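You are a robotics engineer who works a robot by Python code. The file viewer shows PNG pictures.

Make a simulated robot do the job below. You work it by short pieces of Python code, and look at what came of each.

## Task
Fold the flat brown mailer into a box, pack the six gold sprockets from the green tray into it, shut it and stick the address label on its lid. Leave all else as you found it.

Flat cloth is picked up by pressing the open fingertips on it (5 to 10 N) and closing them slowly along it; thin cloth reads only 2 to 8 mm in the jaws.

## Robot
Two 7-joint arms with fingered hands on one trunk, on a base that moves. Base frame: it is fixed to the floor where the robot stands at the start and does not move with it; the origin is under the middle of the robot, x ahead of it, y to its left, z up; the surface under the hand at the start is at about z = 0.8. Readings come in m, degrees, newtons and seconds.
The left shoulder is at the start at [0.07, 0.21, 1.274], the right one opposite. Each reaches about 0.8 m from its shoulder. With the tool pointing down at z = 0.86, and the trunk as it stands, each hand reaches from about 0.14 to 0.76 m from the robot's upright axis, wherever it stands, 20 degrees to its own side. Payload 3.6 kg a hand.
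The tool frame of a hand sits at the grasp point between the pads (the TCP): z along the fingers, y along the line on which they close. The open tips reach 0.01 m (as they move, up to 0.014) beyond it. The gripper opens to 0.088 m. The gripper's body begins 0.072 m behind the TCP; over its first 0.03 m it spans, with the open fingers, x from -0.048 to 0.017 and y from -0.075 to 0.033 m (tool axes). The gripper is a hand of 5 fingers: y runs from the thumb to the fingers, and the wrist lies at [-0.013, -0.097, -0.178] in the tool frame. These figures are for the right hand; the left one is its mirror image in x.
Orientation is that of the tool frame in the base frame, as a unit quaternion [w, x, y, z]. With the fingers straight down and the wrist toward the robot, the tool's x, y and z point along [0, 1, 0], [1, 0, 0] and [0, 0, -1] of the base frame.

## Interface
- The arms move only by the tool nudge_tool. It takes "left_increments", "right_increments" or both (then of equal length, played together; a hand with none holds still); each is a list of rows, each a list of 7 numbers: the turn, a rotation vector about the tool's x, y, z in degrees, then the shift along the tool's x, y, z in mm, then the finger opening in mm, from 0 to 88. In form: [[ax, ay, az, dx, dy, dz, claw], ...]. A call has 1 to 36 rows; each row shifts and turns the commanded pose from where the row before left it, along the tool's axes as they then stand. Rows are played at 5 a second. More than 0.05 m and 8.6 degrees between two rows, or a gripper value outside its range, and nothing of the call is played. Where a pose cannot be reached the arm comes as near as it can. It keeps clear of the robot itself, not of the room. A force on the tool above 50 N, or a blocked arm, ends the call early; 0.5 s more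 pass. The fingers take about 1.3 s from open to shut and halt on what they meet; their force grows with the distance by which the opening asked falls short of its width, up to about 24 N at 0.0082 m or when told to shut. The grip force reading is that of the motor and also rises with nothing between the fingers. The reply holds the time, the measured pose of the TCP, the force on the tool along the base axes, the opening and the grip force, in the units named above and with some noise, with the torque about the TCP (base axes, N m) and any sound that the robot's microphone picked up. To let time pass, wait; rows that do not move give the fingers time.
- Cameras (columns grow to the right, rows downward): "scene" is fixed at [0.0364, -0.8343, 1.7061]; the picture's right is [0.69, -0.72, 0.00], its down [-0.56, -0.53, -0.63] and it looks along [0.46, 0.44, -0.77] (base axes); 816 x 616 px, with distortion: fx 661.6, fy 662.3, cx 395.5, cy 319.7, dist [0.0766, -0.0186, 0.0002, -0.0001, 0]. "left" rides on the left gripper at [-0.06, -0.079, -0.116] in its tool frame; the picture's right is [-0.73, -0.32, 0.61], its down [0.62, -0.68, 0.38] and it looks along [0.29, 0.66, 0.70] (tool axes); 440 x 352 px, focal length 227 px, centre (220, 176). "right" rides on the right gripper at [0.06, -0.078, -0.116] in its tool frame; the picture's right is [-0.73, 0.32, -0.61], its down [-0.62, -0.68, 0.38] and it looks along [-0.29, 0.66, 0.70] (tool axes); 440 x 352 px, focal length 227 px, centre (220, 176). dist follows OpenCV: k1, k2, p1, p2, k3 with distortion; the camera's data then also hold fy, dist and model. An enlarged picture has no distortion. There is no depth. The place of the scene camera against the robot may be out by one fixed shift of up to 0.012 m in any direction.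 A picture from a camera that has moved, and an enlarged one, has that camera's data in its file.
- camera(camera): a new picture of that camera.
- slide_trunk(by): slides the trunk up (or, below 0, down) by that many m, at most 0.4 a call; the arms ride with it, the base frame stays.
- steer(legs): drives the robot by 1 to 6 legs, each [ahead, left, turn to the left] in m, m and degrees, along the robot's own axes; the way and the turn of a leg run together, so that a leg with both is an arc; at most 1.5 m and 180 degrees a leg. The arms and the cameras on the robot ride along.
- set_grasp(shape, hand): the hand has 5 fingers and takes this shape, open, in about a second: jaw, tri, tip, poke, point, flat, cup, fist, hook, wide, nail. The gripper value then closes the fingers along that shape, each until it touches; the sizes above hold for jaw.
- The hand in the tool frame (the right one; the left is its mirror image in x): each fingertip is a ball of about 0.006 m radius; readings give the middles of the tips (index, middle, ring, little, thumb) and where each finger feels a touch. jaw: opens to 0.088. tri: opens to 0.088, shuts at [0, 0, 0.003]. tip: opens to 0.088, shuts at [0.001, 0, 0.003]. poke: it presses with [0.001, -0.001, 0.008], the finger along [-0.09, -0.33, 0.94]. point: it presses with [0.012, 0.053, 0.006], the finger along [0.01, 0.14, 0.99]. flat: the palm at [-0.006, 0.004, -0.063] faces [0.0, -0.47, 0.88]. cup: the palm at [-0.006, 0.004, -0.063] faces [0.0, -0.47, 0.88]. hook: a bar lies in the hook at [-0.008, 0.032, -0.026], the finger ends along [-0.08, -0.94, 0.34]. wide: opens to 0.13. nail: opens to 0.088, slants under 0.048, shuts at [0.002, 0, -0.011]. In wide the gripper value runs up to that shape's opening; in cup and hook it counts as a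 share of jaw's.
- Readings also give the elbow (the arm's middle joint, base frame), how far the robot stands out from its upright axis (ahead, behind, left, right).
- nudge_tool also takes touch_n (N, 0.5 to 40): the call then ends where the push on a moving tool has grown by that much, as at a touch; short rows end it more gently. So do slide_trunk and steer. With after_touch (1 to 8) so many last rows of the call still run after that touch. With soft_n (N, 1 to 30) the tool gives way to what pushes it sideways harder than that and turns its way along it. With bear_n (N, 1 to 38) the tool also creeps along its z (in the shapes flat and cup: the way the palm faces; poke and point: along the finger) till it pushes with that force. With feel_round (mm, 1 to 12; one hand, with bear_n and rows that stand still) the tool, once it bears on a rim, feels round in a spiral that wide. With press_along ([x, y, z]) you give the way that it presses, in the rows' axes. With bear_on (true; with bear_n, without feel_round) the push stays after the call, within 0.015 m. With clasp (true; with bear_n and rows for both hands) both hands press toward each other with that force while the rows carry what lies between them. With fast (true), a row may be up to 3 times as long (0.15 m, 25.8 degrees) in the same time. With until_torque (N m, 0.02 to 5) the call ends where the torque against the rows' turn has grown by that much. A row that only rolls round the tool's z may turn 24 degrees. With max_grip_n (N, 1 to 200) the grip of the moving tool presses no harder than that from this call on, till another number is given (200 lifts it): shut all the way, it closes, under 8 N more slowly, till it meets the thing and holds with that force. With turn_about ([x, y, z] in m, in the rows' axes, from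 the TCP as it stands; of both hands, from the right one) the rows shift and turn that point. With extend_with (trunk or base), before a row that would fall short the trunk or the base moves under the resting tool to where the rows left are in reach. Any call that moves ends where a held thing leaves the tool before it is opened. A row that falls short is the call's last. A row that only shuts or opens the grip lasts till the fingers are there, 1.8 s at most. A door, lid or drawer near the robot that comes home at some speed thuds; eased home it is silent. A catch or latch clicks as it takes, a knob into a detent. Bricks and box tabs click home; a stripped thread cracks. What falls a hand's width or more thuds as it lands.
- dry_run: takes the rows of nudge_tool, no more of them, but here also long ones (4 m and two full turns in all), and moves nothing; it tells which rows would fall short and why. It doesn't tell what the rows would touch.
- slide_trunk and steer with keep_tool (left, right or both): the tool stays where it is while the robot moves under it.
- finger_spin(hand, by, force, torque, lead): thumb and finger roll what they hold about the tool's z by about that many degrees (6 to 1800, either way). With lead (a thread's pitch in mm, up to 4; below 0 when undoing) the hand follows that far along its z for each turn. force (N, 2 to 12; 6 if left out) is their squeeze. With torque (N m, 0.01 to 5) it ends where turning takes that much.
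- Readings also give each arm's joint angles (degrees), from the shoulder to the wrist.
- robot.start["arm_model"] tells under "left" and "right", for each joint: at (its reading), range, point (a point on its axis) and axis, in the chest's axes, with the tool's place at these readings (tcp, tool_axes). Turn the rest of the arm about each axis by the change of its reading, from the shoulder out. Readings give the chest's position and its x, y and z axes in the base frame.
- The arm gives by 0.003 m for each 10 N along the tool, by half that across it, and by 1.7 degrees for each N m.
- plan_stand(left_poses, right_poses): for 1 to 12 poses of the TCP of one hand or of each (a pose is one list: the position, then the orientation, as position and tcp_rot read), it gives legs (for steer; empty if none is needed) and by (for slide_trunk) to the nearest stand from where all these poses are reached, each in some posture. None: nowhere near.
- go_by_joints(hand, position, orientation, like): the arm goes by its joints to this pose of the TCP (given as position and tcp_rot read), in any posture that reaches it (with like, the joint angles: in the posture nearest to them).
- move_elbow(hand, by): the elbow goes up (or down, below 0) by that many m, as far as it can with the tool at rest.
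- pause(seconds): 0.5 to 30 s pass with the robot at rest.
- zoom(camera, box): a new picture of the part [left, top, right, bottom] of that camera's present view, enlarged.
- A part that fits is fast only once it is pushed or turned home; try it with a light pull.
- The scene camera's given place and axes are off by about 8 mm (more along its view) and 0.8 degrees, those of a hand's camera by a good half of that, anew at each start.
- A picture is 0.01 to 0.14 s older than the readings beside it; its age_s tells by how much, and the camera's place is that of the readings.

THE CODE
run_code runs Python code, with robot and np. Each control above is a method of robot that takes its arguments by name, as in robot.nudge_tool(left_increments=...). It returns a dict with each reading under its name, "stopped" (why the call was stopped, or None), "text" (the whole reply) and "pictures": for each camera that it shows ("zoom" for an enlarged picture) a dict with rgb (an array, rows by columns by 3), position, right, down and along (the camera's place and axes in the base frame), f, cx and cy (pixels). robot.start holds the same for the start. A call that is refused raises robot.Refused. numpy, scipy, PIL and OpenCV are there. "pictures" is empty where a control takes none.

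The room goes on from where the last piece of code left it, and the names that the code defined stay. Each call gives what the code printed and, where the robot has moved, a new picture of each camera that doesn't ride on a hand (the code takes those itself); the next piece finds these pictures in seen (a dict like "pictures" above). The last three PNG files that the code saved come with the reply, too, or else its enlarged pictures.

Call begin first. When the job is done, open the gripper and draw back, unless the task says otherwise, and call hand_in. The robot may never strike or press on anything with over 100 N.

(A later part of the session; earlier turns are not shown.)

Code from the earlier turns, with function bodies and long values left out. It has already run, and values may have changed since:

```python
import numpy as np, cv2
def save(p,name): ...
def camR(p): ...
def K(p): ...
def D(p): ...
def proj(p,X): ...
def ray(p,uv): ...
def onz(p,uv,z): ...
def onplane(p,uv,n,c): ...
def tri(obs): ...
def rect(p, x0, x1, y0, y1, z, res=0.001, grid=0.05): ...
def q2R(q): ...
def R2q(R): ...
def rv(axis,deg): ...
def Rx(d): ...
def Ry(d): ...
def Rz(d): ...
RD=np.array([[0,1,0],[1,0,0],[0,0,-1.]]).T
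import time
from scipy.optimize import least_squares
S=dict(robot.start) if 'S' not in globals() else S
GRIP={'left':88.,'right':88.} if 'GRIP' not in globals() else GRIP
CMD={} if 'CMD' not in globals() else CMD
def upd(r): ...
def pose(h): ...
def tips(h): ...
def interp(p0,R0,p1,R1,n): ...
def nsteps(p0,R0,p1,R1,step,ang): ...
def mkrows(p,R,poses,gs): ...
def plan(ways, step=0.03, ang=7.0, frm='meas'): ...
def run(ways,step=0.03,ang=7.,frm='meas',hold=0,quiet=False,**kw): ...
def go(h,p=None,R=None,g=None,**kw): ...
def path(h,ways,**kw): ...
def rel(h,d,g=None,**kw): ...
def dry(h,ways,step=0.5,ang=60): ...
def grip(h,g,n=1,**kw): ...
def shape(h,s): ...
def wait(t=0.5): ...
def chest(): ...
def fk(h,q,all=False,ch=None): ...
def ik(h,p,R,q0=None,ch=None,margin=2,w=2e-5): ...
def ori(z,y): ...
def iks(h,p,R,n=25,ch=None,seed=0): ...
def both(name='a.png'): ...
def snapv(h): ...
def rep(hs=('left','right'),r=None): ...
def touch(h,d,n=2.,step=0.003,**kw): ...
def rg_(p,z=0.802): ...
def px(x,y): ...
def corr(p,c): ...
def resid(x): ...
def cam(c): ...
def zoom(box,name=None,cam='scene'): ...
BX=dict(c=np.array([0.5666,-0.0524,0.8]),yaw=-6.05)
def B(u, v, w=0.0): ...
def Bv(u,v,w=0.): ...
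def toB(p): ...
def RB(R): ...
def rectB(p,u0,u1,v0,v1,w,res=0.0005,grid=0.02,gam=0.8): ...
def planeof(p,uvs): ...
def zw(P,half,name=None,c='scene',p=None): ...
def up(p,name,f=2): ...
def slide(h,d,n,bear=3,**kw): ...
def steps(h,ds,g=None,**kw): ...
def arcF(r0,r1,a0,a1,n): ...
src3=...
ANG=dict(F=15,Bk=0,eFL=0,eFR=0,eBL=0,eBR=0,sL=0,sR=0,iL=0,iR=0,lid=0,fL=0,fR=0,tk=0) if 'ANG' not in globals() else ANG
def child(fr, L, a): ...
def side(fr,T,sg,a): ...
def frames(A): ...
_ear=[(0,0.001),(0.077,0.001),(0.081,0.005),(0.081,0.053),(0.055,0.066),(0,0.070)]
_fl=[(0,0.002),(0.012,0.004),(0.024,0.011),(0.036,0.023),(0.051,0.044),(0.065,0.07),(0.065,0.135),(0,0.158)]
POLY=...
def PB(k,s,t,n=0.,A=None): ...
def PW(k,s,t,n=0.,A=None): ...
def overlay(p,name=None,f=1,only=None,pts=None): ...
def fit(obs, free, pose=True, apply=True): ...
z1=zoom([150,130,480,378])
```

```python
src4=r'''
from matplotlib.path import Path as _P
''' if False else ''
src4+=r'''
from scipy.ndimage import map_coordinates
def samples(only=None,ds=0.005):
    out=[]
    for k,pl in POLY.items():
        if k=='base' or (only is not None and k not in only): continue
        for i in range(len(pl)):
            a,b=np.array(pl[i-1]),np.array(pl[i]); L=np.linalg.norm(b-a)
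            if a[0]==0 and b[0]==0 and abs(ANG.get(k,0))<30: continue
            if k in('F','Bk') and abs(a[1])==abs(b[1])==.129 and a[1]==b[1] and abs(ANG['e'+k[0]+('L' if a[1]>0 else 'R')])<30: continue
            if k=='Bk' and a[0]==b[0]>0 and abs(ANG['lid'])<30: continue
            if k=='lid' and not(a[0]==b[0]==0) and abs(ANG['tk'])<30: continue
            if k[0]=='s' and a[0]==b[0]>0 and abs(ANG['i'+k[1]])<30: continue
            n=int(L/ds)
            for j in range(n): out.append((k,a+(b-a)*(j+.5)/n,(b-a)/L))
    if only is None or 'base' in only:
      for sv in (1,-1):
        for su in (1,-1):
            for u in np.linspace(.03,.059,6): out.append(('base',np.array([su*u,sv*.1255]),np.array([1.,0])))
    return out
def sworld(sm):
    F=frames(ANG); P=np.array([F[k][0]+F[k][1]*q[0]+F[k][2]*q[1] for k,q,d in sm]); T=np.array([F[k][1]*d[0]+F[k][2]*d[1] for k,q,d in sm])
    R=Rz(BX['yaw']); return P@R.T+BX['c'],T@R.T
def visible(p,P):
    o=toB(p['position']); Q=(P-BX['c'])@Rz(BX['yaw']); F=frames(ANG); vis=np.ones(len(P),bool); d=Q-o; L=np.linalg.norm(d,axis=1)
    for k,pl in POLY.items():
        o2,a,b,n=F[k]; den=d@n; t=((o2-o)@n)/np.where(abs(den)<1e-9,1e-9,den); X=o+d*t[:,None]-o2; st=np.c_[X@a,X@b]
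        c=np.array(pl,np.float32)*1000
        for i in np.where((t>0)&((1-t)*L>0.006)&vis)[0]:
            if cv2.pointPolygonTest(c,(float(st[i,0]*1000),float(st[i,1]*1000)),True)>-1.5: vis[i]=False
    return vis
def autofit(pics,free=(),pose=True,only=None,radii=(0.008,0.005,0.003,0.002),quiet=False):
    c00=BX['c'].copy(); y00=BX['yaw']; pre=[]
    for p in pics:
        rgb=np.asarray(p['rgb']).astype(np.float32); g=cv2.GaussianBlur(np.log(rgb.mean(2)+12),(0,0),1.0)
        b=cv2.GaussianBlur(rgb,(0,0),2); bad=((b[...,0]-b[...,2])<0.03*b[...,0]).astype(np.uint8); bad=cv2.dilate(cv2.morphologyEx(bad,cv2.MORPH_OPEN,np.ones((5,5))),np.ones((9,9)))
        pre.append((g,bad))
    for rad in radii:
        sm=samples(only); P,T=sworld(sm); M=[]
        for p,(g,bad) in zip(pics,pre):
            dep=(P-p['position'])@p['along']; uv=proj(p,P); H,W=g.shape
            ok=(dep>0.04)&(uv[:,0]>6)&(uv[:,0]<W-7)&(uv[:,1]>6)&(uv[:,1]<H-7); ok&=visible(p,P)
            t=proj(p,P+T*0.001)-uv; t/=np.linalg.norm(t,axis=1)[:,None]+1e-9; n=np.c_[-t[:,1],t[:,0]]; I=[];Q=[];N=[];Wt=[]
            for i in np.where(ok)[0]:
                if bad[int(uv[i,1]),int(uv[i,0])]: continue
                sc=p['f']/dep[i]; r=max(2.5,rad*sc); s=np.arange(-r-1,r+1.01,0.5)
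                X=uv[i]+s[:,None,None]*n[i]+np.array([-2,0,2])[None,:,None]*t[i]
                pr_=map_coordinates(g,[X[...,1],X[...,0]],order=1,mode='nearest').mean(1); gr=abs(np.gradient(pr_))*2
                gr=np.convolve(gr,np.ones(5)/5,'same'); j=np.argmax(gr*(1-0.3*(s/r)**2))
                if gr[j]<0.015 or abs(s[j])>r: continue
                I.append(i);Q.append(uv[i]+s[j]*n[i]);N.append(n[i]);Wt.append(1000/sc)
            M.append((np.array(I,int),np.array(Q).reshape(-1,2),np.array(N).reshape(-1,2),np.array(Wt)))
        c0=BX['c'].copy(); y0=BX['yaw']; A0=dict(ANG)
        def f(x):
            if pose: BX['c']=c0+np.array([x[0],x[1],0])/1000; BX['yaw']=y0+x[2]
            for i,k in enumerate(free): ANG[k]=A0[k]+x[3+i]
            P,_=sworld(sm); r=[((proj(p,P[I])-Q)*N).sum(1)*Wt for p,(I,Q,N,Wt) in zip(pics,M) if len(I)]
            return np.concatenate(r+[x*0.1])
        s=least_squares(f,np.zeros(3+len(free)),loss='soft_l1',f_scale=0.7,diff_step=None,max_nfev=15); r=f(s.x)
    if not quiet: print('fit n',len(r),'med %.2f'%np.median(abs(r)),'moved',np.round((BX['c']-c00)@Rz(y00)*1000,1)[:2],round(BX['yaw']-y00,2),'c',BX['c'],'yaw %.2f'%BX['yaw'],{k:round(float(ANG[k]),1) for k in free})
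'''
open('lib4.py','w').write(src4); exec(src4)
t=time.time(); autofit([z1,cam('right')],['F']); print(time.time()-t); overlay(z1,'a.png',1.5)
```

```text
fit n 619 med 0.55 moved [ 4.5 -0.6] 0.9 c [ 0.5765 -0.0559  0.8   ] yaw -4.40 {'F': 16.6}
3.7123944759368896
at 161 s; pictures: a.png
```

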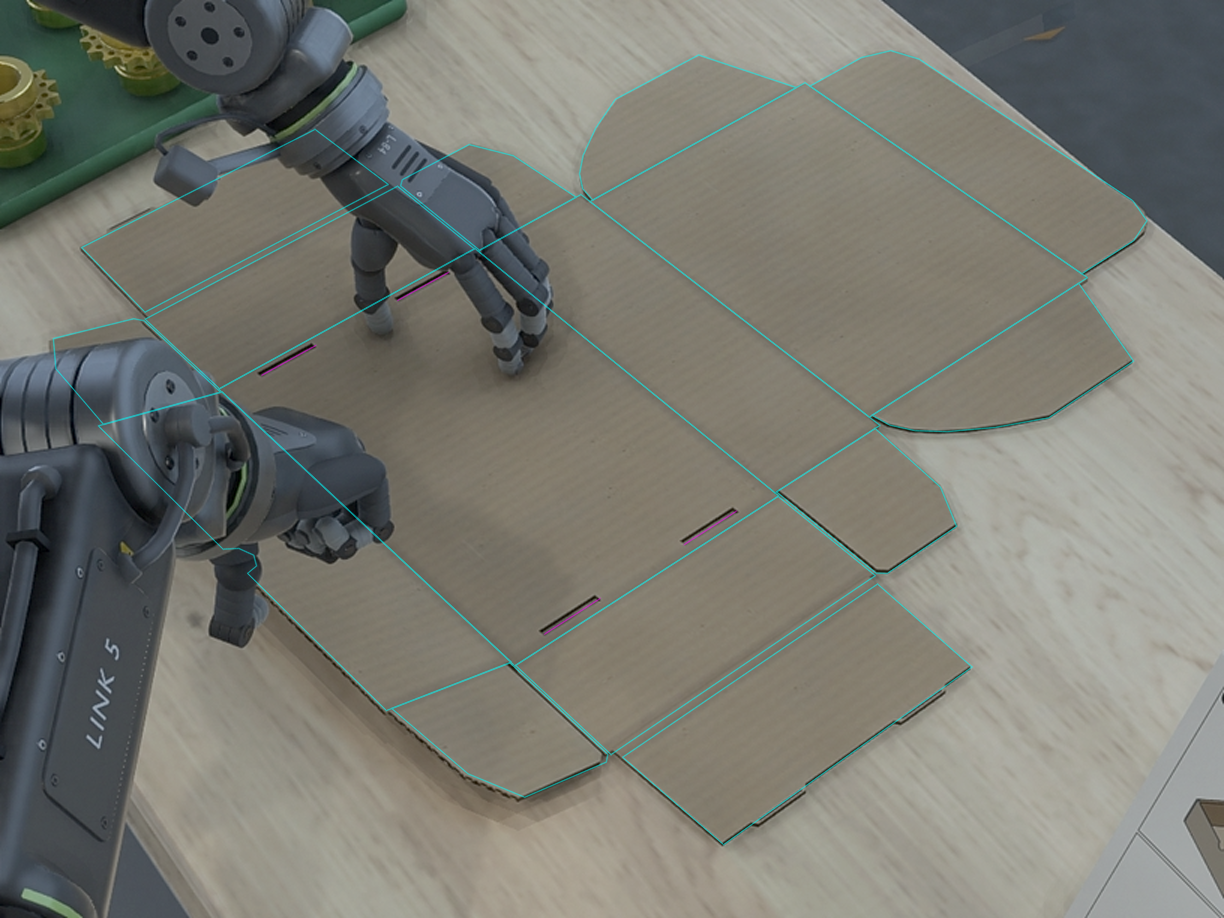

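```python
def tipoff(h,i): return np.array(S[h+'_fingertips'][i],float)
def tipway(h,off,X,R,g=None): return (np.array(X)-R@off,R,g)
def hold(h,n,k=5):
    upd(robot.nudge_tool(**{h+'_increments':[[0,0,0,0,0,0,float(GRIP[h])]]*k},bear_n=n,bear_on=True)); CMD[h]=pose(h); rep(h)
def mf(h): return np.array(S.get(h+'_mean force',S[h+'_force']))@Rz(BX['yaw'])
rel('left',(0,0,0.02),quiet=True)
RL=RB(Rz(-65)@RD)
go('left',B(0.03,0.0,0.025),RL,quiet=True); touch('left',(0,0,-0.03),3,step=0.002,quiet=True); hold('left',18,8)
RR=RB(Ry(-12)@Rz(10)@RD); th=np.array([-0.001,-0.0285,-0.0105]); print(tipoff('right',4))
path('right',[tipway('right',th,B(-0.185,-0.035,0.05),RR),tipway('right',th,B(-0.175,-0.035,0.009),RR)],hold=1)
path('right',[tipway('right',th,B(-0.147,-0.035,0.009),RR)],step=0.006,hold=2); print(toB(tips('right'))[[0,4]])
def wallpt(k,a,s,t,n):
    A=dict(ANG); A[k]=a; return PW(k,s,t,n,A)
for a0,a1 in [(20,44),(44,65)]:
    path('right',[tipway('right',th,wallpt('F',a,0.060,-0.035,-0.007),RR) for a in np.linspace(a0,a1,8)],hold=2,frm='cmd'); print(toB(tips('right'))[[0,4]],mf('right'))
z1=zoom([150,130,480,378]); ANG['F']=63; autofit([z1],['F']); overlay(z1,'a.png',1.5)
```

```text
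L p [ 0.6072 -0.0606  0.8129] F [-1.0, 1.7, 19.9] op 0.0727 gf 0.0 J [ 45  20 -82  68  65 -30 -19]
   stop: None | left_mean force: [-0.47, 0.8, 15.66] ; left_touch: [-, [0.0069, 0.0414, 0.0105], -, -, [-0.0017, -0.0469, 0.0079]] ; right_mean force: [0.04, -0.06, -0.02]
[ 0.0014 -0.0299 -0.011 ]
R p [ 0.4295 -0.0718  0.806 ] F [0.3, 0.0, -1.1] op 0.0457 gf 0.0 J [-20  12 -40 105 -39 -44  46]
   stop: None | left_touch: [-, [0.0064, 0.0419, 0.0103], -, -, [-0.0027, -0.0466, 0.0089]]
    right off target by [0.0003 0.0019 0.0015] 0.4 deg
R p [ 0.4582 -0.0784  0.8028] F [0.0, 0.6, 0.1] op 0.0457 gf 0.0 J [-15  12 -40 102 -33 -44  44]
   stop: None | left_mean force: [-1.8, 2.66, 17.74] ; left_touch: [-, [0.0076, 0.0424, 0.01], -, -, [-0.0022, -0.0471, 0.0082]] ; right_mean force: [0.09, -0.11, -0.3]
    right off target by [ 0.0011 -0.0025 -0.0017] 0.3 deg
[[-0.0918 -0.0253  0.0193]
 [-0.1475 -0.0354  0.0075]]
R p [ 0.4721 -0.079   0.8302] F [-3.7, -0.2, -3.2] op 0.0455 gf 0.0 J [-12  13 -41 107 -29 -49  41]
   stop: None | left_mean force: [-0.68, 2.37, 18.65] ; left_touch: [-, [0.0069, 0.0422, 0.0101], -, -, [-0.0034, -0.0469, 0.0095]] ; right_mean force: [-3.66, -0.25, -3.64] ; right_touch: [-, -, -, -, [0.0, -0.026, -0.014]]
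    right off target by [ 0.0011 -0.0021 -0.003 ] 0.4 deg
[[-0.0779 -0.0248  0.0467]
 [-0.1337 -0.0367  0.0347]] [-3.63   -0.5301 -3.64  ]
R p [ 0.488  -0.0808  0.8448] F [-4.6, 0.2, -3.6] op 0.0456 gf 0.0 J [-10  13 -40 108 -26 -51  38]
   stop: None | left_mean force: [-0.04, 1.73, 18.47] ; left_touch: [-, [0.007, 0.0424, 0.0097], -, -, [-0.0033, -0.0463, 0.0086]] ; right_mean force: [-4.13, -0.44, -3.66] ; right_touch: [-, -, -, -, [-0.0001, -0.026, -0.0121]]
    right off target by [ 0.0007 -0.0026 -0.0031] 0.5 deg
[[-0.0619 -0.0254  0.0613]
 [-0.1175 -0.0364  0.0496]] [-4.0841 -0.7556 -3.66  ]
fit n 443 med 0.38 moved [1.3 0.5] 0.13 c [ 0.5779 -0.0555  0.8   ] yaw -4.27 {'F': 62.0}
at 176 s; pictures: scene, a.png
```

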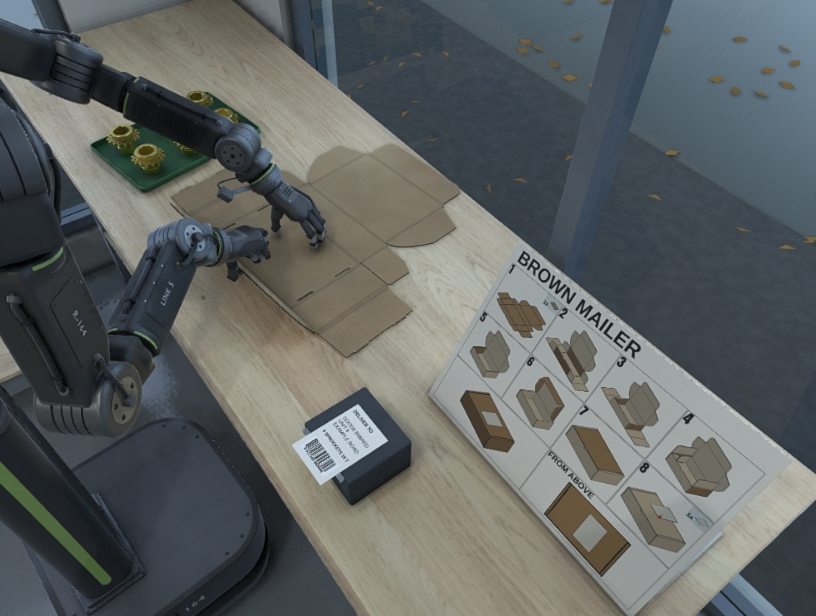

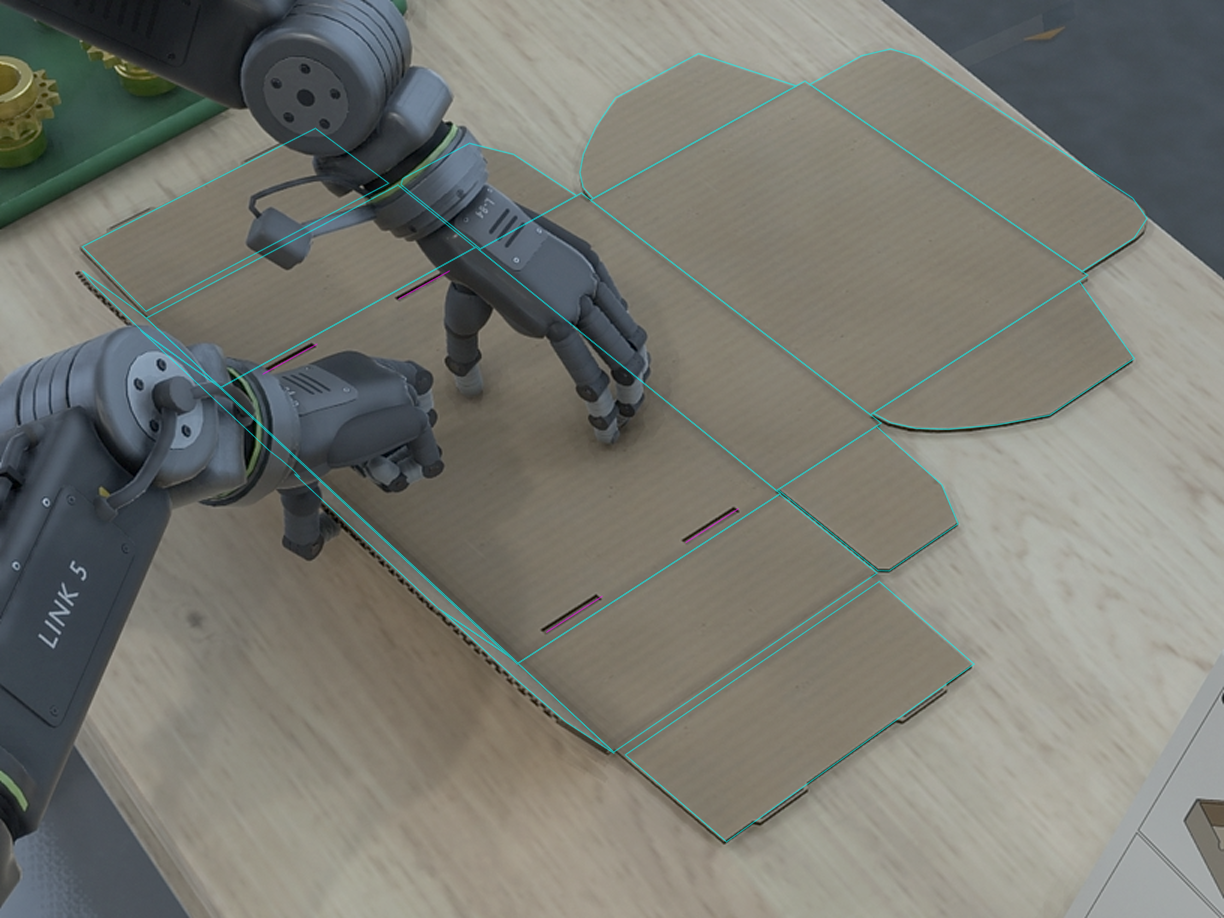

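```python
path('right',[tipway('right',th,wallpt('F',a,0.062,-0.035,-0.008),RR) for a in np.linspace(58,32,5)]+[tipway('right',th,B(-0.175,-0.035,0.025),RR),tipway('right',th,B(-0.185,-0.05,0.09),RR),(B(-0.12,-0.18,0.14),RB(Rz(50)@RD))],hold=2,frm='cmd')
z1=zoom([150,130,480,378]); ANG['F']=38; autofit([z1,cam('right')],['F']); overlay(z1,'a.png',1.5)
sc=cam('scene')
print('dispenser bottom',onz(sc,[(353,503),(410,466)],0.8))
for z in (0.85,0.86,0.87): print(z,'top',onz(sc,[(352,481),(411,442),(364,387),(305,421)],z).tolist())
print('tray',onz(sc,[(143,192),(260,131),(205,95),(91,147)],0.81))
print('board',onz(sc,[(429,396),(627,612)],0.8))
```

```text
R p [ 0.4483 -0.2271  0.9368] F [0.3, 0.4, 0.3] op 0.0451 gf 0.1 J [  9  63 -42 126  52 -46  -3]
   stop: None | left_mean force: [-1.04, 3.06, 18.71] ; left_touch: [-, [0.0071, 0.042, 0.0102], -, -, [-0.0029, -0.0473, 0.0076]] ; right_mean force: [-0.06, -0.06, -0.2]
    right off target by [ 0.0035 -0.001  -0.0032] 0.3 deg
fit n 843 med 0.73 moved [-1.  -0.8] 0.12 c [ 0.5769 -0.0563  0.8   ] yaw -4.14 {'F': 34.1}
dispenser bottom [[ 0.3019 -0.5258  0.8   ]
 [ 0.4022 -0.5474  0.8   ]]
0.85 top [[0.30978051648436516, -0.5190766593130749, 0.85], [0.41240592050182123, -0.538961958631365, 0.85], [0.43364861663294774, -0.42019032428960623, 0.8500000000000001], [0.32962408724123704, -0.39795270778631847, 0.8499999999999999]]
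0.86 top [[0.30674572493560576, -0.5228439426583769, 0.86], [0.4081964923588474, -0.5425016375107963, 0.86], [0.42919604744244977, -0.4250894473474861, 0.86], [0.32636216884611763, -0.40310635961670804, 0.8599999999999999]]
0.87 top [[0.3037109333868464, -0.5266112260036788, 0.87], [0.4039870642158736, -0.5460413163902273, 0.87], [0.4247434782519518, -0.429988570405366, 0.87], [0.32310025045099827, -0.40826001144709756, 0.87]]
tray [[0.4833 0.2764 0.81  ]
 [0.7875 0.2665 0.81  ]
 [0.7893 0.4722 0.81  ]
 [0.4922 0.4851 0.81  ]]
board [[ 0.5164 -0.4863  0.8   ]
 [ 0.4436 -0.8915  0.8   ]]
at 181 s; pictures: scene, a.png
```

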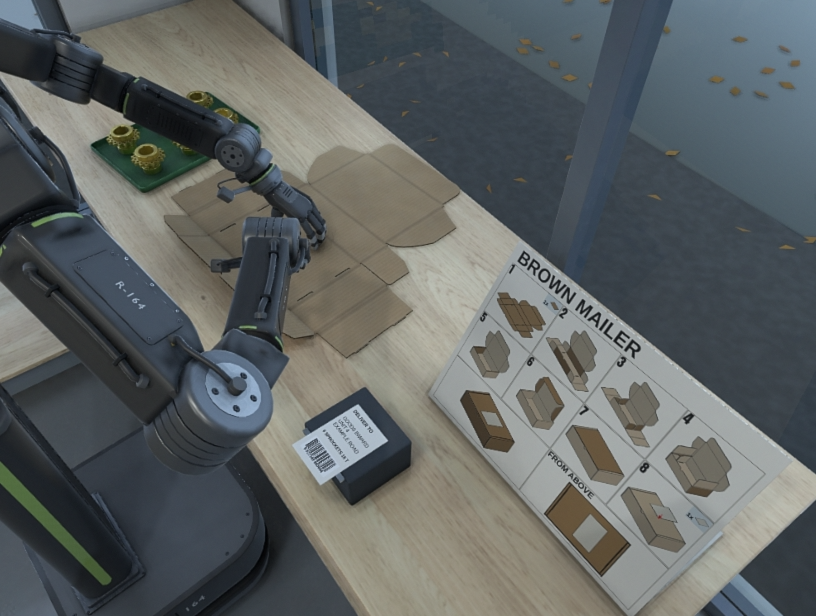

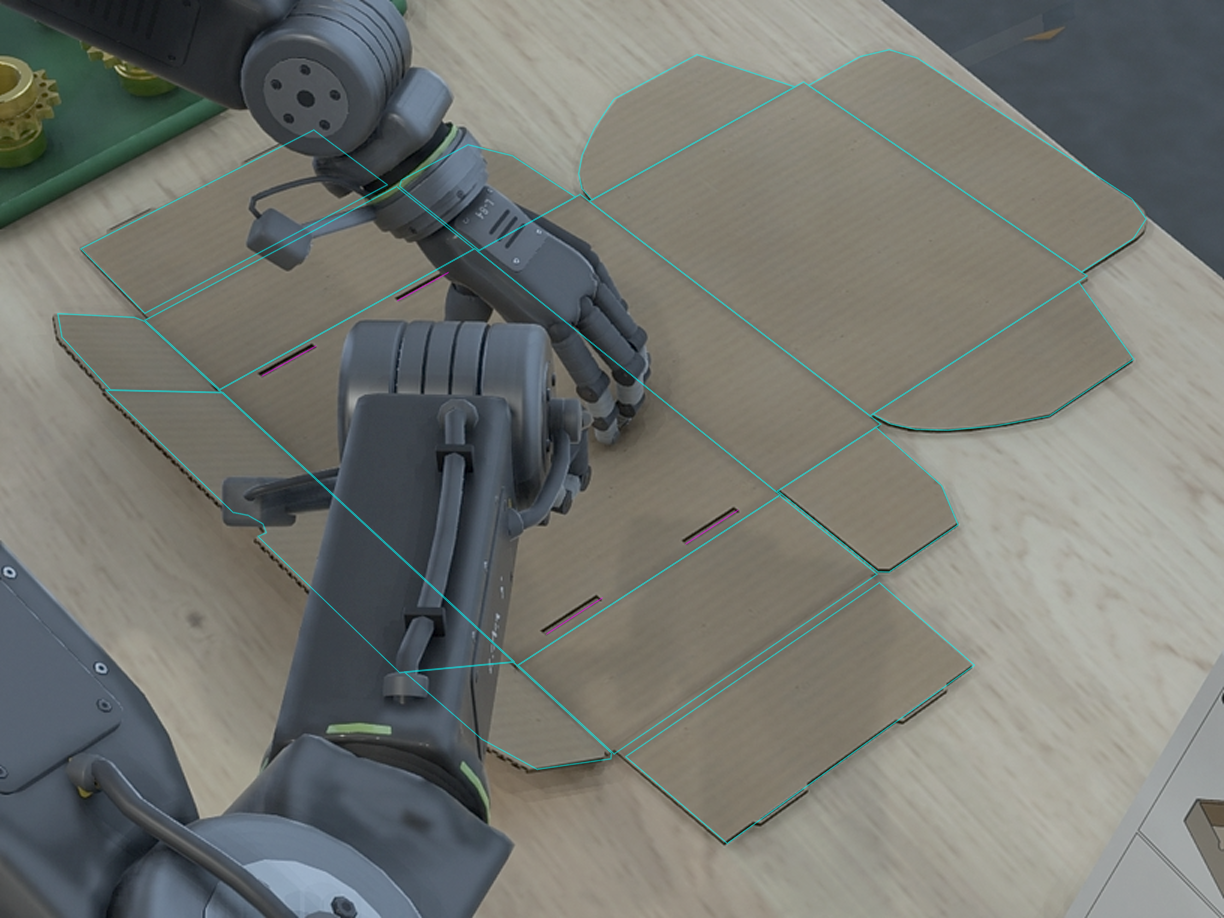

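```python
go('right',(0.45,-0.33,1.0),RB(Rz(40)@RD),quiet=True)
hold('left',9,6)
pL0=pose('left')[0]
slide('left',np.array([-0.09,0.006,0]),24,bear=9)
d=pose('left')[0]-pL0; print(d); BX['c']=BX['c']+[d[0],d[1],0]
z1=zoom([110,150,440,398]); autofit([z1,cam('right')],['F']); overlay(z1,'a.png',1.5)
```

```text
L p [ 0.6068 -0.06    0.8126] F [-0.3, 1.7, 6.9] op 0.0696 gf 0.2 J [ 46  21 -82  69  64 -31 -18]
   stop: None | left_mean force: [-0.5, 1.74, 11.44] ; left_touch: [-, [0.008, 0.0415, 0.0093], -, -, -] ; right_mean force: [-0.05, -0.08, -0.04]
L p [ 0.5186 -0.0541  0.8115] F [4.9, 0.1, 9.9] op 0.0705 gf 0.0 J [ 35  28 -79  90  39 -36   3]
   stop: None | left_touch: [-, [0.007, 0.0426, 0.0094], -, -, [-0.0035, -0.0452, 0.0088]]
[-0.0882  0.0059 -0.0011]
fit n 194 med 1.41 moved [5.6 0.2] 0.15 c [ 0.4942 -0.0506  0.8   ] yaw -3.99 {'F': 28.8}
at 189 s; pictures: scene, a.png
```

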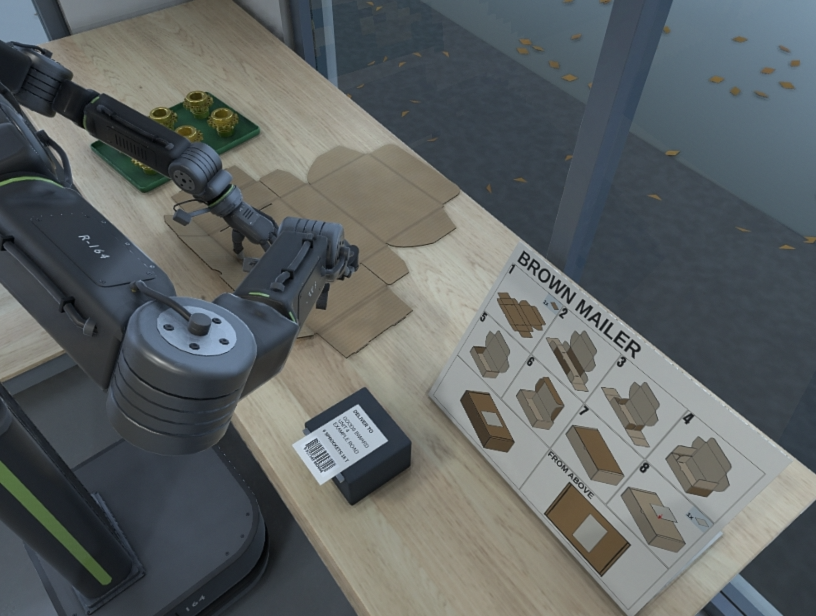

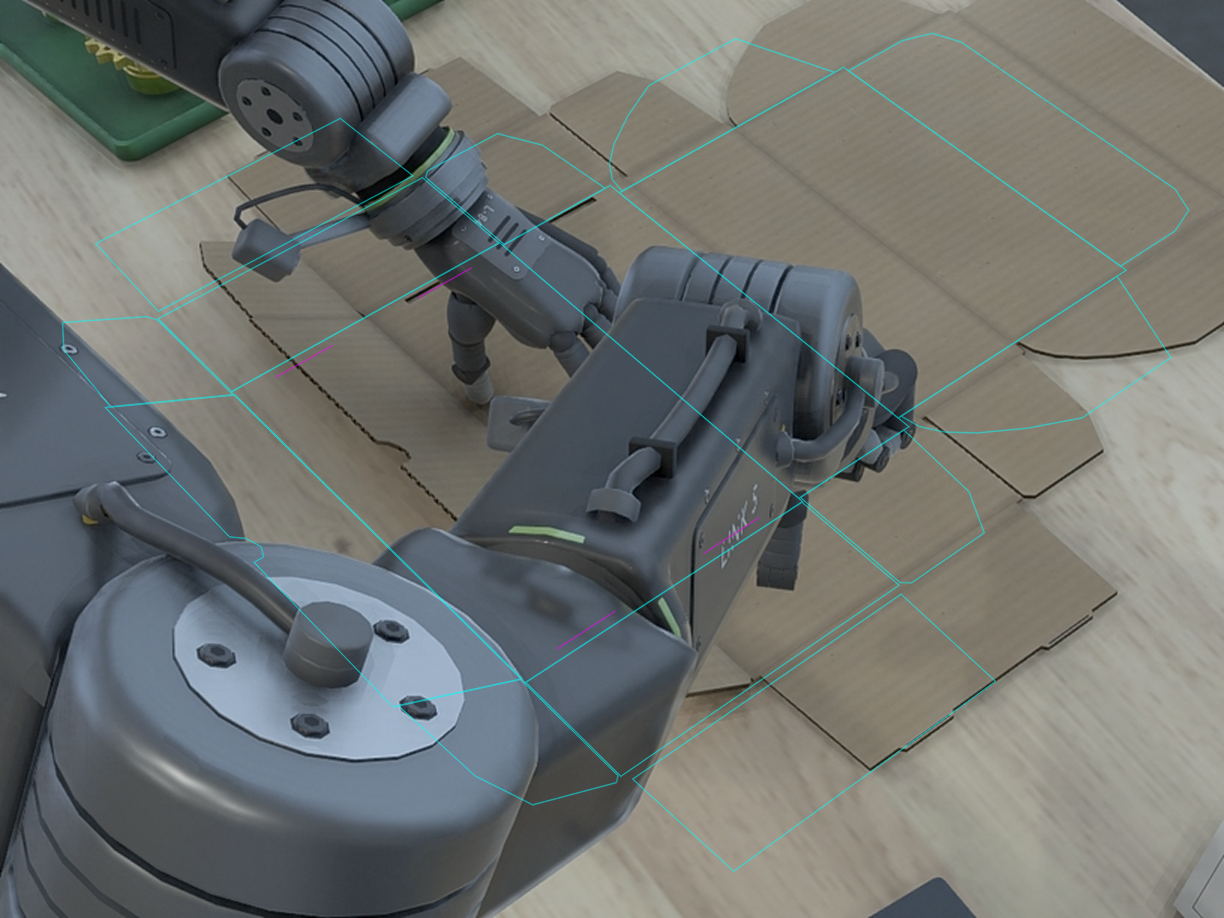

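```python
BX['c']=np.array([0.5769,-0.0563,0.8]); BX['yaw']=-4.14; ANG['F']=34
autofit([z1],['F'])
rel('left',(0.005,0,0.018),quiet=True)
RL=RB(Rz(-90)@RD)
go('left',B(-0.065,0.0,0.025),RL,88,hold=1); print(toB(tips('left')))
go('left',B(-0.065-0.034-0.09,0.0,0.025),RL,88,step=0.006,hold=1); print(toB(tips('left')))
z1=zoom([110,150,440,398]); BX['c']=B(-0.09,0); autofit([z1,cam('right')],['F']); overlay(z1,'a.png',1.5)
```

```text
fit n 393 med 0.46 moved [0.2 0.2] -0.05 c [ 0.5771 -0.0561  0.8   ] yaw -4.19 {'F': 33.4}
L p [ 0.5121 -0.0526  0.8249] F [0.6, 0.6, 0.5] op 0.0877 gf 0.1 J [ 46  28 -89  85  75 -36 -38]
[[-0.07   -0.0511  0.023 ]
 [-0.0568 -0.0508  0.0211]
 [-0.0421 -0.0512  0.0252]
 [-0.0289 -0.0492  0.0414]
 [-0.0642  0.0489  0.0236]]
L p [ 0.3884 -0.042   0.8256] F [1.6, -0.5, 3.0] op 0.0849 gf 0.2 J [ 34  35 -90 107  43 -39 -12]
   stop: None | left_touch: [[-0.008, 0.0443, 0.009], -, -, -, -]
[[-0.194  -0.0388  0.0213]
 [-0.1807 -0.0493  0.0216]
 [-0.166  -0.0495  0.0257]
 [-0.1529 -0.0476  0.042 ]
 [-0.1904  0.0519  0.0249]]
fit n 651 med 0.93 moved [11.2 -1.2] -4.24 c [ 0.4984 -0.0515  0.8   ] yaw -8.44 {'F': 24.9}
at 197 s; pictures: scene, a.png
```

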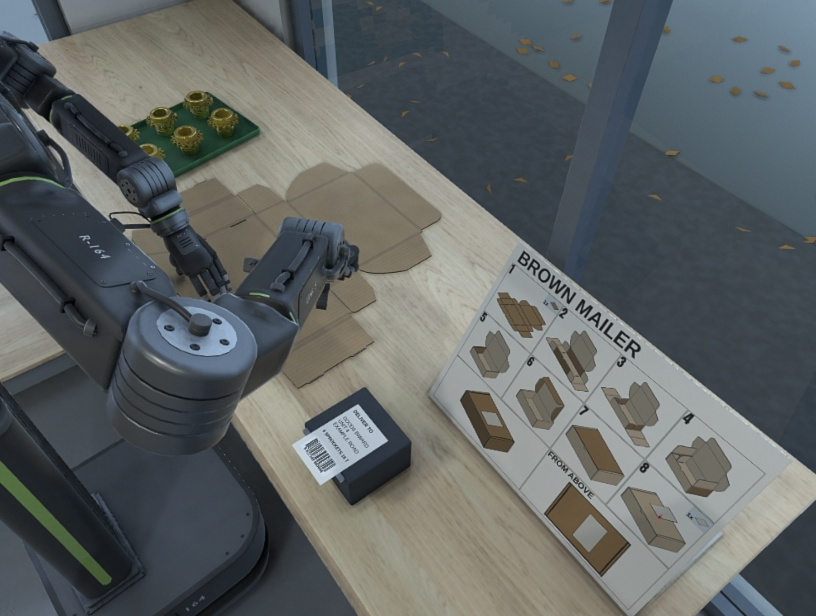

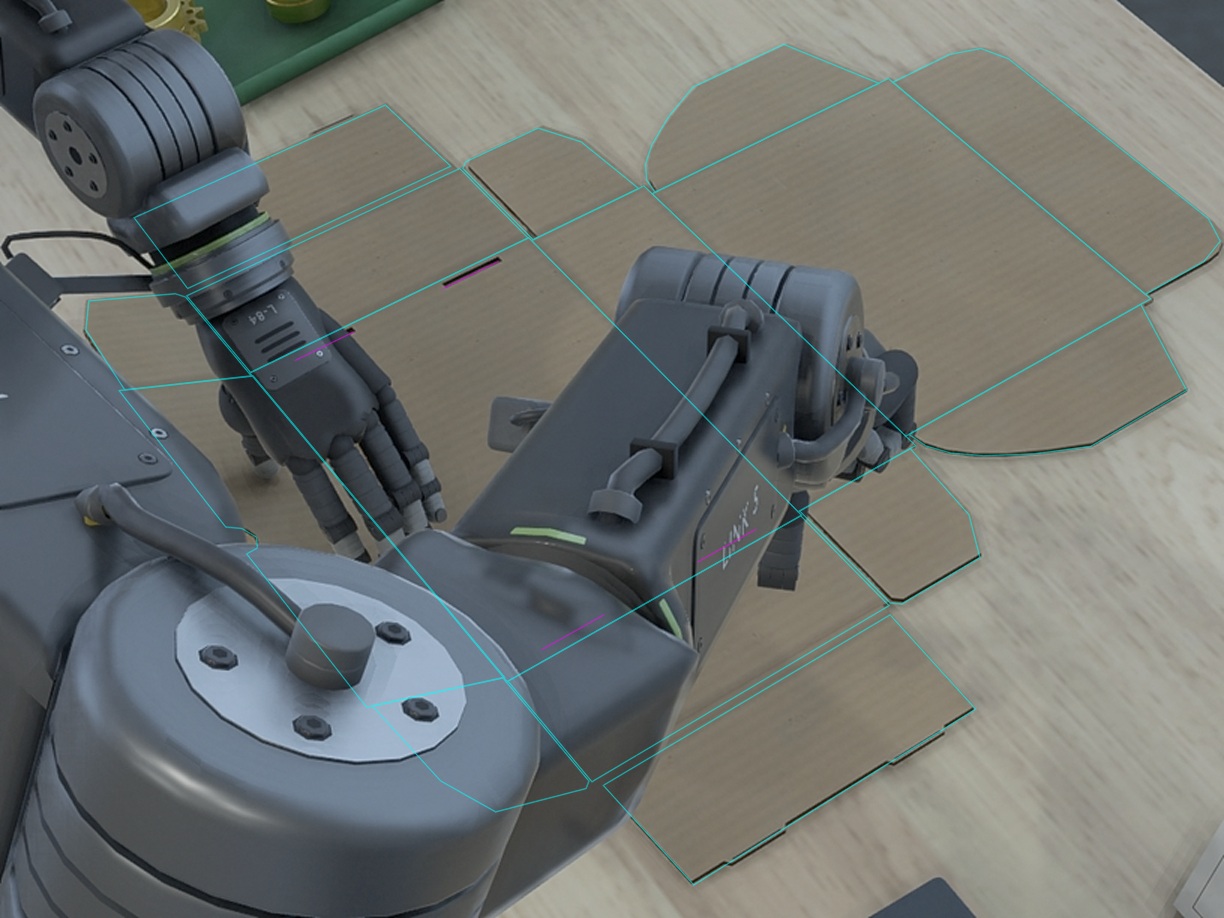

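```python
ANG['F']=33
RL=RB(Rz(-90)@RD)
path('left',[(B(-0.105,0.0,0.05),RL,88),(B(-0.124,0.0,0.052),RL,88)],hold=1)
go('right',B(0.20,-0.22,0.25),RB(Rz(20)@RD),46)
path('left',[(B(-0.126,0.0,0.04),RL),(B(-0.134,0.0,0.027),RL),(B(-0.138,0.0,0.0125),RL)],step=0.004,hold=3,touch_n=12); print(toB(tips('left')))
z1=zoom([130,100,480,363]); overlay(z1,'a.png',1.5); pl,pr=both('b.png')
```

```text
L p [ 0.3761 -0.0319  0.8512] F [-0.1, 0.2, -0.4] op 0.0866 gf 0.1 J [ 36  38 -91 114  44 -42 -13]
R p [ 0.6646 -0.2973  1.0513] F [0.6, -0.7, 0.5] op 0.0451 gf 0.0 J [ 42  43 -38  97  48 -71  15]
L p [ 0.3609 -0.0324  0.8142] F [0.8, 1.1, 1.7] op 0.0851 gf 0.1 J [ 33  36 -92 108  42 -37 -15]
   stop: None | left_mean force: [1.21, 0.78, 3.01] ; left_touch: [-, [0.006, 0.0518, 0.0092], -, -, -] ; right_mean force: [0.36, 0.22, -0.08]
    left off target by [-0.001  -0.0012  0.0017] 0.3 deg
[[-0.1438 -0.0507  0.013 ]
 [-0.1289 -0.0521  0.0115]
 [-0.1158 -0.0512  0.0145]
 [-0.1027 -0.0492  0.0309]
 [-0.1397  0.0504  0.0133]]
at 204 s; pictures: scene, a.png, b.png
```

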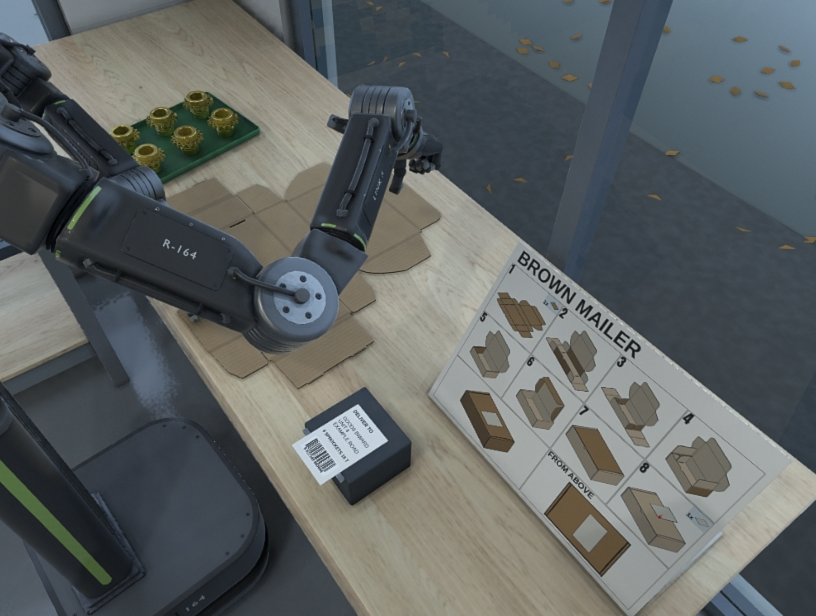

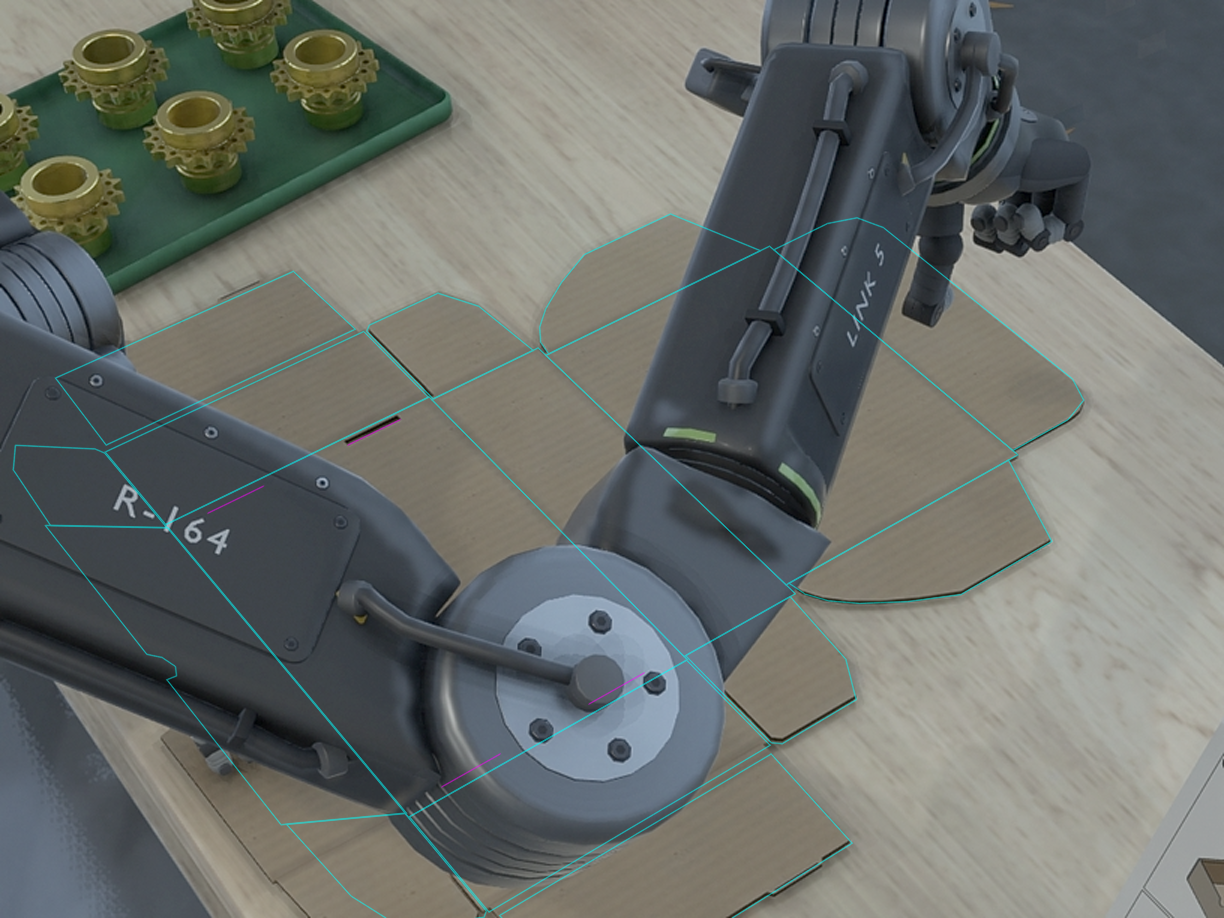

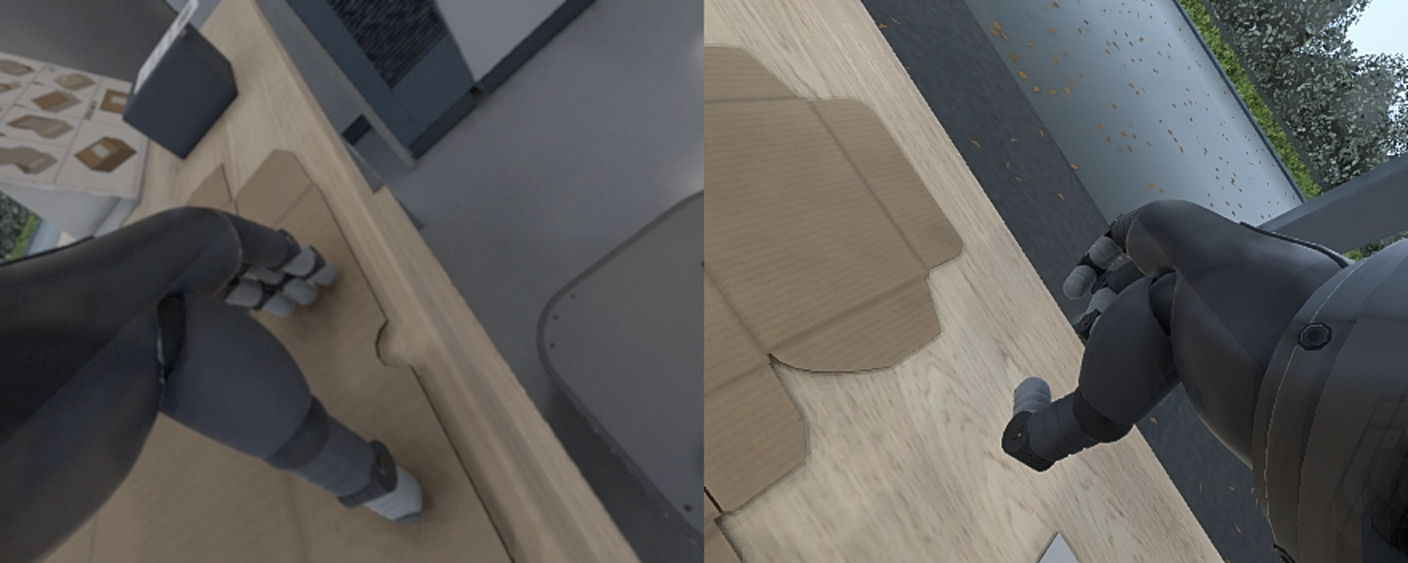

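```python
path('left',[(B(-0.13,0.0,0.06),RL),(B(-0.02,0.06,0.10),RB(Rz(-60)@RD))],step=0.012)
go('right',B(0.15,-0.22,0.25),RB(Rz(10)@RD),46,quiet=True)
upd(robot.slide_trunk(by=-0.0)) if False else None
pl,pr=both('b.png'); z1=zoom([130,150,460,398]); ANG['F']=25; autofit([z1,pl,pr],['F']); overlay(z1,'a.png',1.5)
c0,Rc=chest()
for dz in (0,-0.05,-0.09,-0.12):
    for pit in (0,8):
        R=RB(Rz(15)@Ry(pit)@RD); p=B(0.315,-0.15,0.006)-R@np.array([0,0.0285,-0.0105])
        q,e,a=ik('right',p,R,ch=(c0+[0,0,dz],Rc)); print(dz,pit,np.round(q),round(e,4),round(a,1))
```

```text
L p [0.4885 0.0102 0.898 ] F [-0.7, -1.1, 0.8] op 0.0854 gf 0.1 J [ 36  45 -76 116  39 -46  10]
    left off target by [ 0.0011 -0.0006 -0.002 ] 0.4 deg
fit n 726 med 0.73 moved [0.8 0.5] 0.04 c [ 0.4992 -0.0511  0.8   ] yaw -8.40 {'F': 10.4}
0 0 [ 51.   3. -43.  11.  50. -19. -16.] 0.0155 3.4
0 8 [ 53.   2. -46.  11.  47. -27. -10.] 0.0208 5.7
-0.05 0 [ 52.  10. -51.  27.  48. -32.  -2.] 0.0001 0.0
-0.05 8 [ 58.   2. -42.  11.  45. -36. -12.] 0.0042 1.4
-0.09 0 [ 51.  17. -54.  44.  43. -40.   9.] 0.0 0.0
-0.09 8 [ 56.  11. -51.  32.  46. -47.   1.] 0.0001 0.0
-0.12 0 [ 51.  20. -54.  52.  42. -46.  13.] 0.0 0.0
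-0.12 8 [ 56.  15. -52.  42.  46. -53.   6.] 0.0 0.0
at 210 s; pictures: scene, b.png, a.png
```

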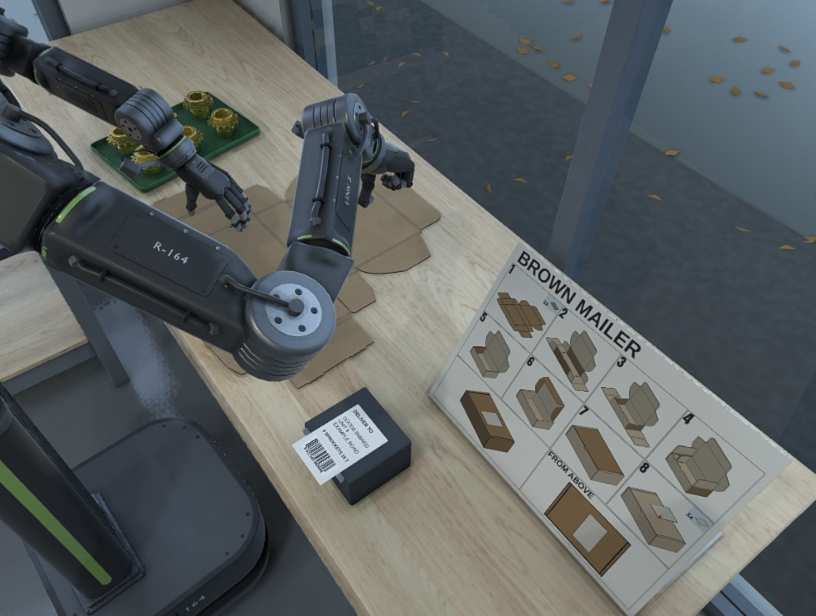

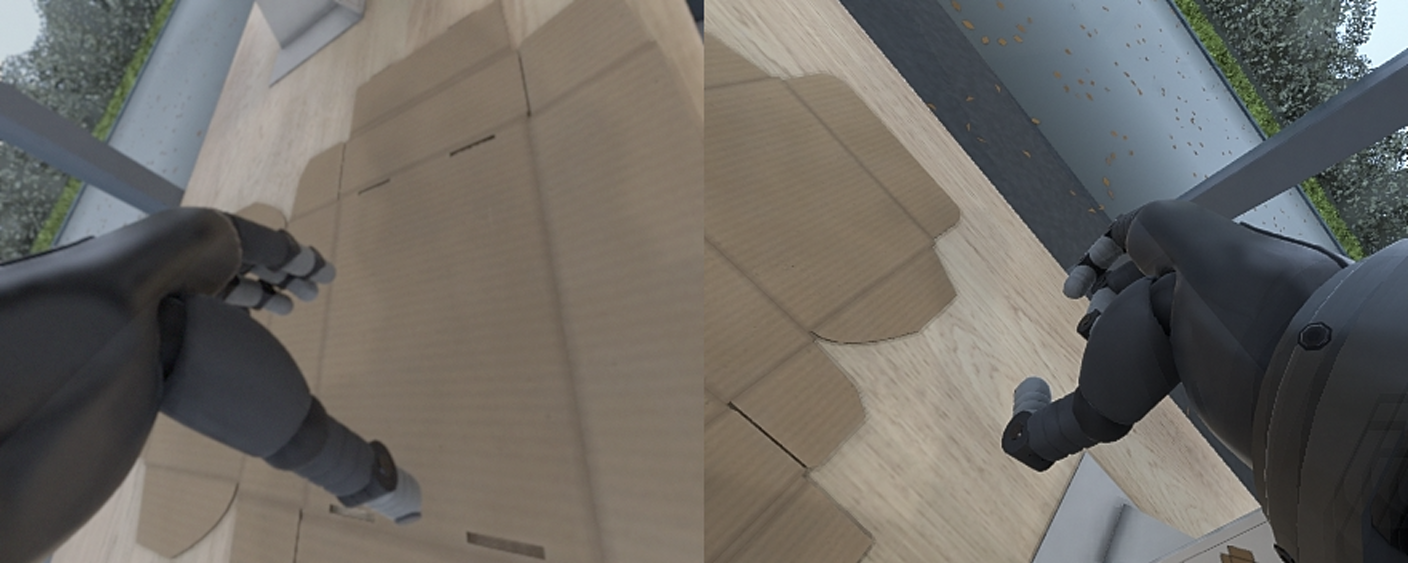

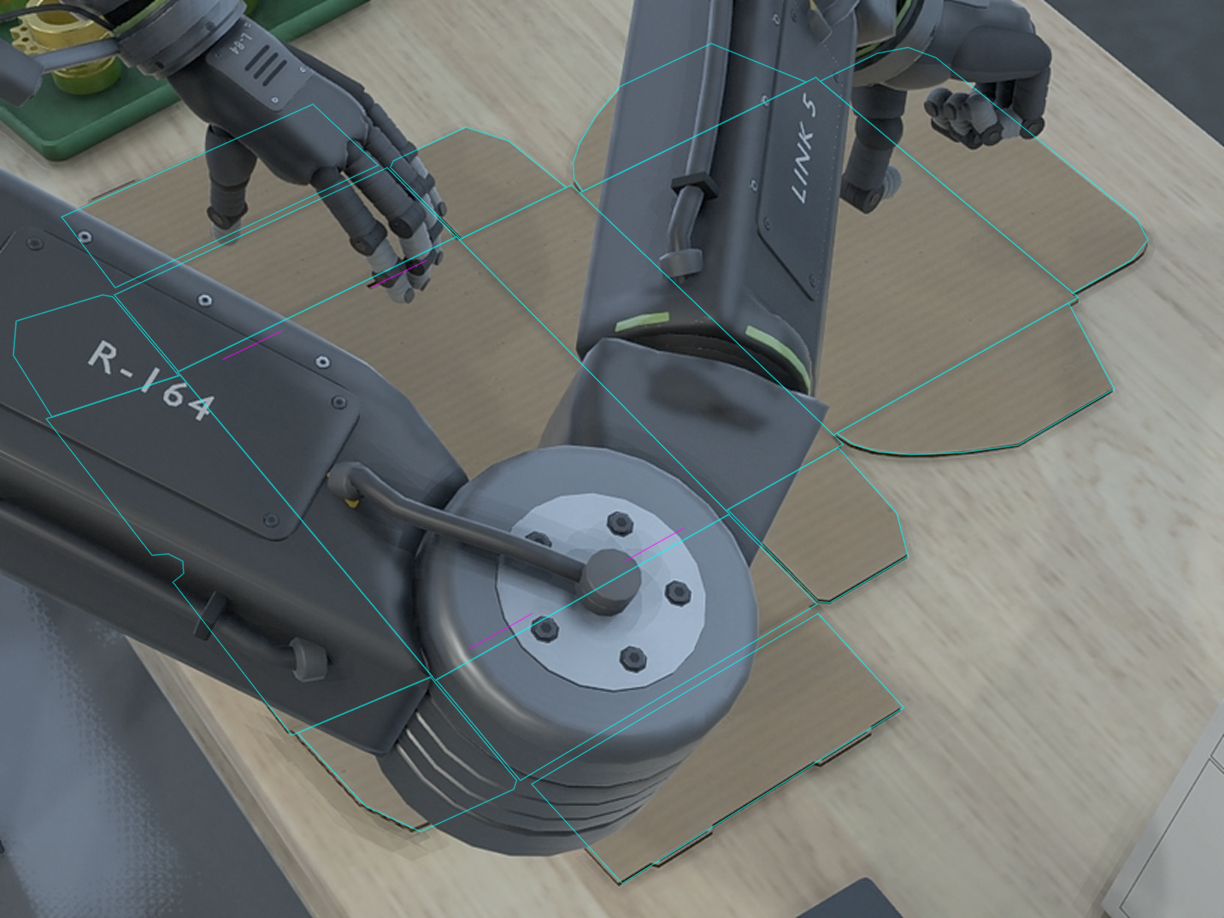

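```python
go('left',B(-0.02,0.06,0.16),quiet=True)
upd(robot.slide_trunk(by=-0.085)); print(S['chest position'])
RL=RB(Rz(-60)@RD)
go('left',B(0.025,-0.01,0.025),RL,80,quiet=True); touch('left',(0,0,-0.03),3,step=0.002,quiet=True); hold('left',18,8)
RR=RB(Rz(-10)@Ry(6)@RD); ix=np.array([0.0005,0.0285,-0.0105]); print(tipoff('right',0))
path('right',[tipway('right',ix,B(0.32,-0.149,0.10),RR),tipway('right',ix,B(0.322,-0.149,0.018),RR)],hold=1)
touch('right',(0,0,-0.02),1.5,step=0.0015); print(toB(tips('right'))[[0,4]])
up(zw(tips('right')[0],70,c='right'),'a.png'); zw(tips('right')[0],50,'b.png')
```

```text
[0.1136, -0.0033, 1.2367]
L p [ 0.5231 -0.0652  0.8112] F [-1.8, 3.3, 19.9] op 0.0809 gf 0.0 J [ 40  31 -76 103  40 -48  10]
   stop: None | left_mean force: [-1.71, 2.12, 16.05] ; left_touch: [-, [0.0071, 0.0477, 0.0101], -, -, [0.0004, -0.0474, 0.0078]] ; right_mean force: [-0.09, -0.03, -0.11]
[ 0.0013  0.028  -0.0111]
R p [ 0.7685 -0.2364  0.8093] F [-0.9, -0.4, -0.2] op 0.0451 gf 0.1 J [ 56   9 -57  36  28 -53  42]
   stop: None | left_touch: [[-0.0048, 0.0426, 0.0093], [0.0075, 0.0471, 0.0082], -, -, [0.0, -0.0462, 0.0068]]
R p [ 0.7688 -0.2361  0.7994] F [-0.8, 0.8, 2.1] op 0.0451 gf 0.0 J [ 56   7 -56  31  28 -50  41]
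   stop: stopped in row 10 (right hand): the force on the tool changed by as much as was asked; the commanded pose now lies on the row's line, as far along as the tool got | left_touch: [[-0.0058, 0.0421, 0.0079], [0.0078, 0.0462, 0.0085], -, -, [-0.0025, -0.0513, 0.0071]] ; right_touch: [[0.0032, 0.0271, -0.0046], -, -, -, -] ; stopped in row 10 (right hand): the force on the tool changed by as much as was asked; the commanded pose now lies on the row's line, as far along as the tool got
    right off target by [0.0003 0.0003 0.0101] 0.3 deg
[[ 0.3222 -0.1491  0.0077]
 [ 0.2669 -0.1387  0.0131]]
at 224 s; pictures: scene, a.png, b.png
```

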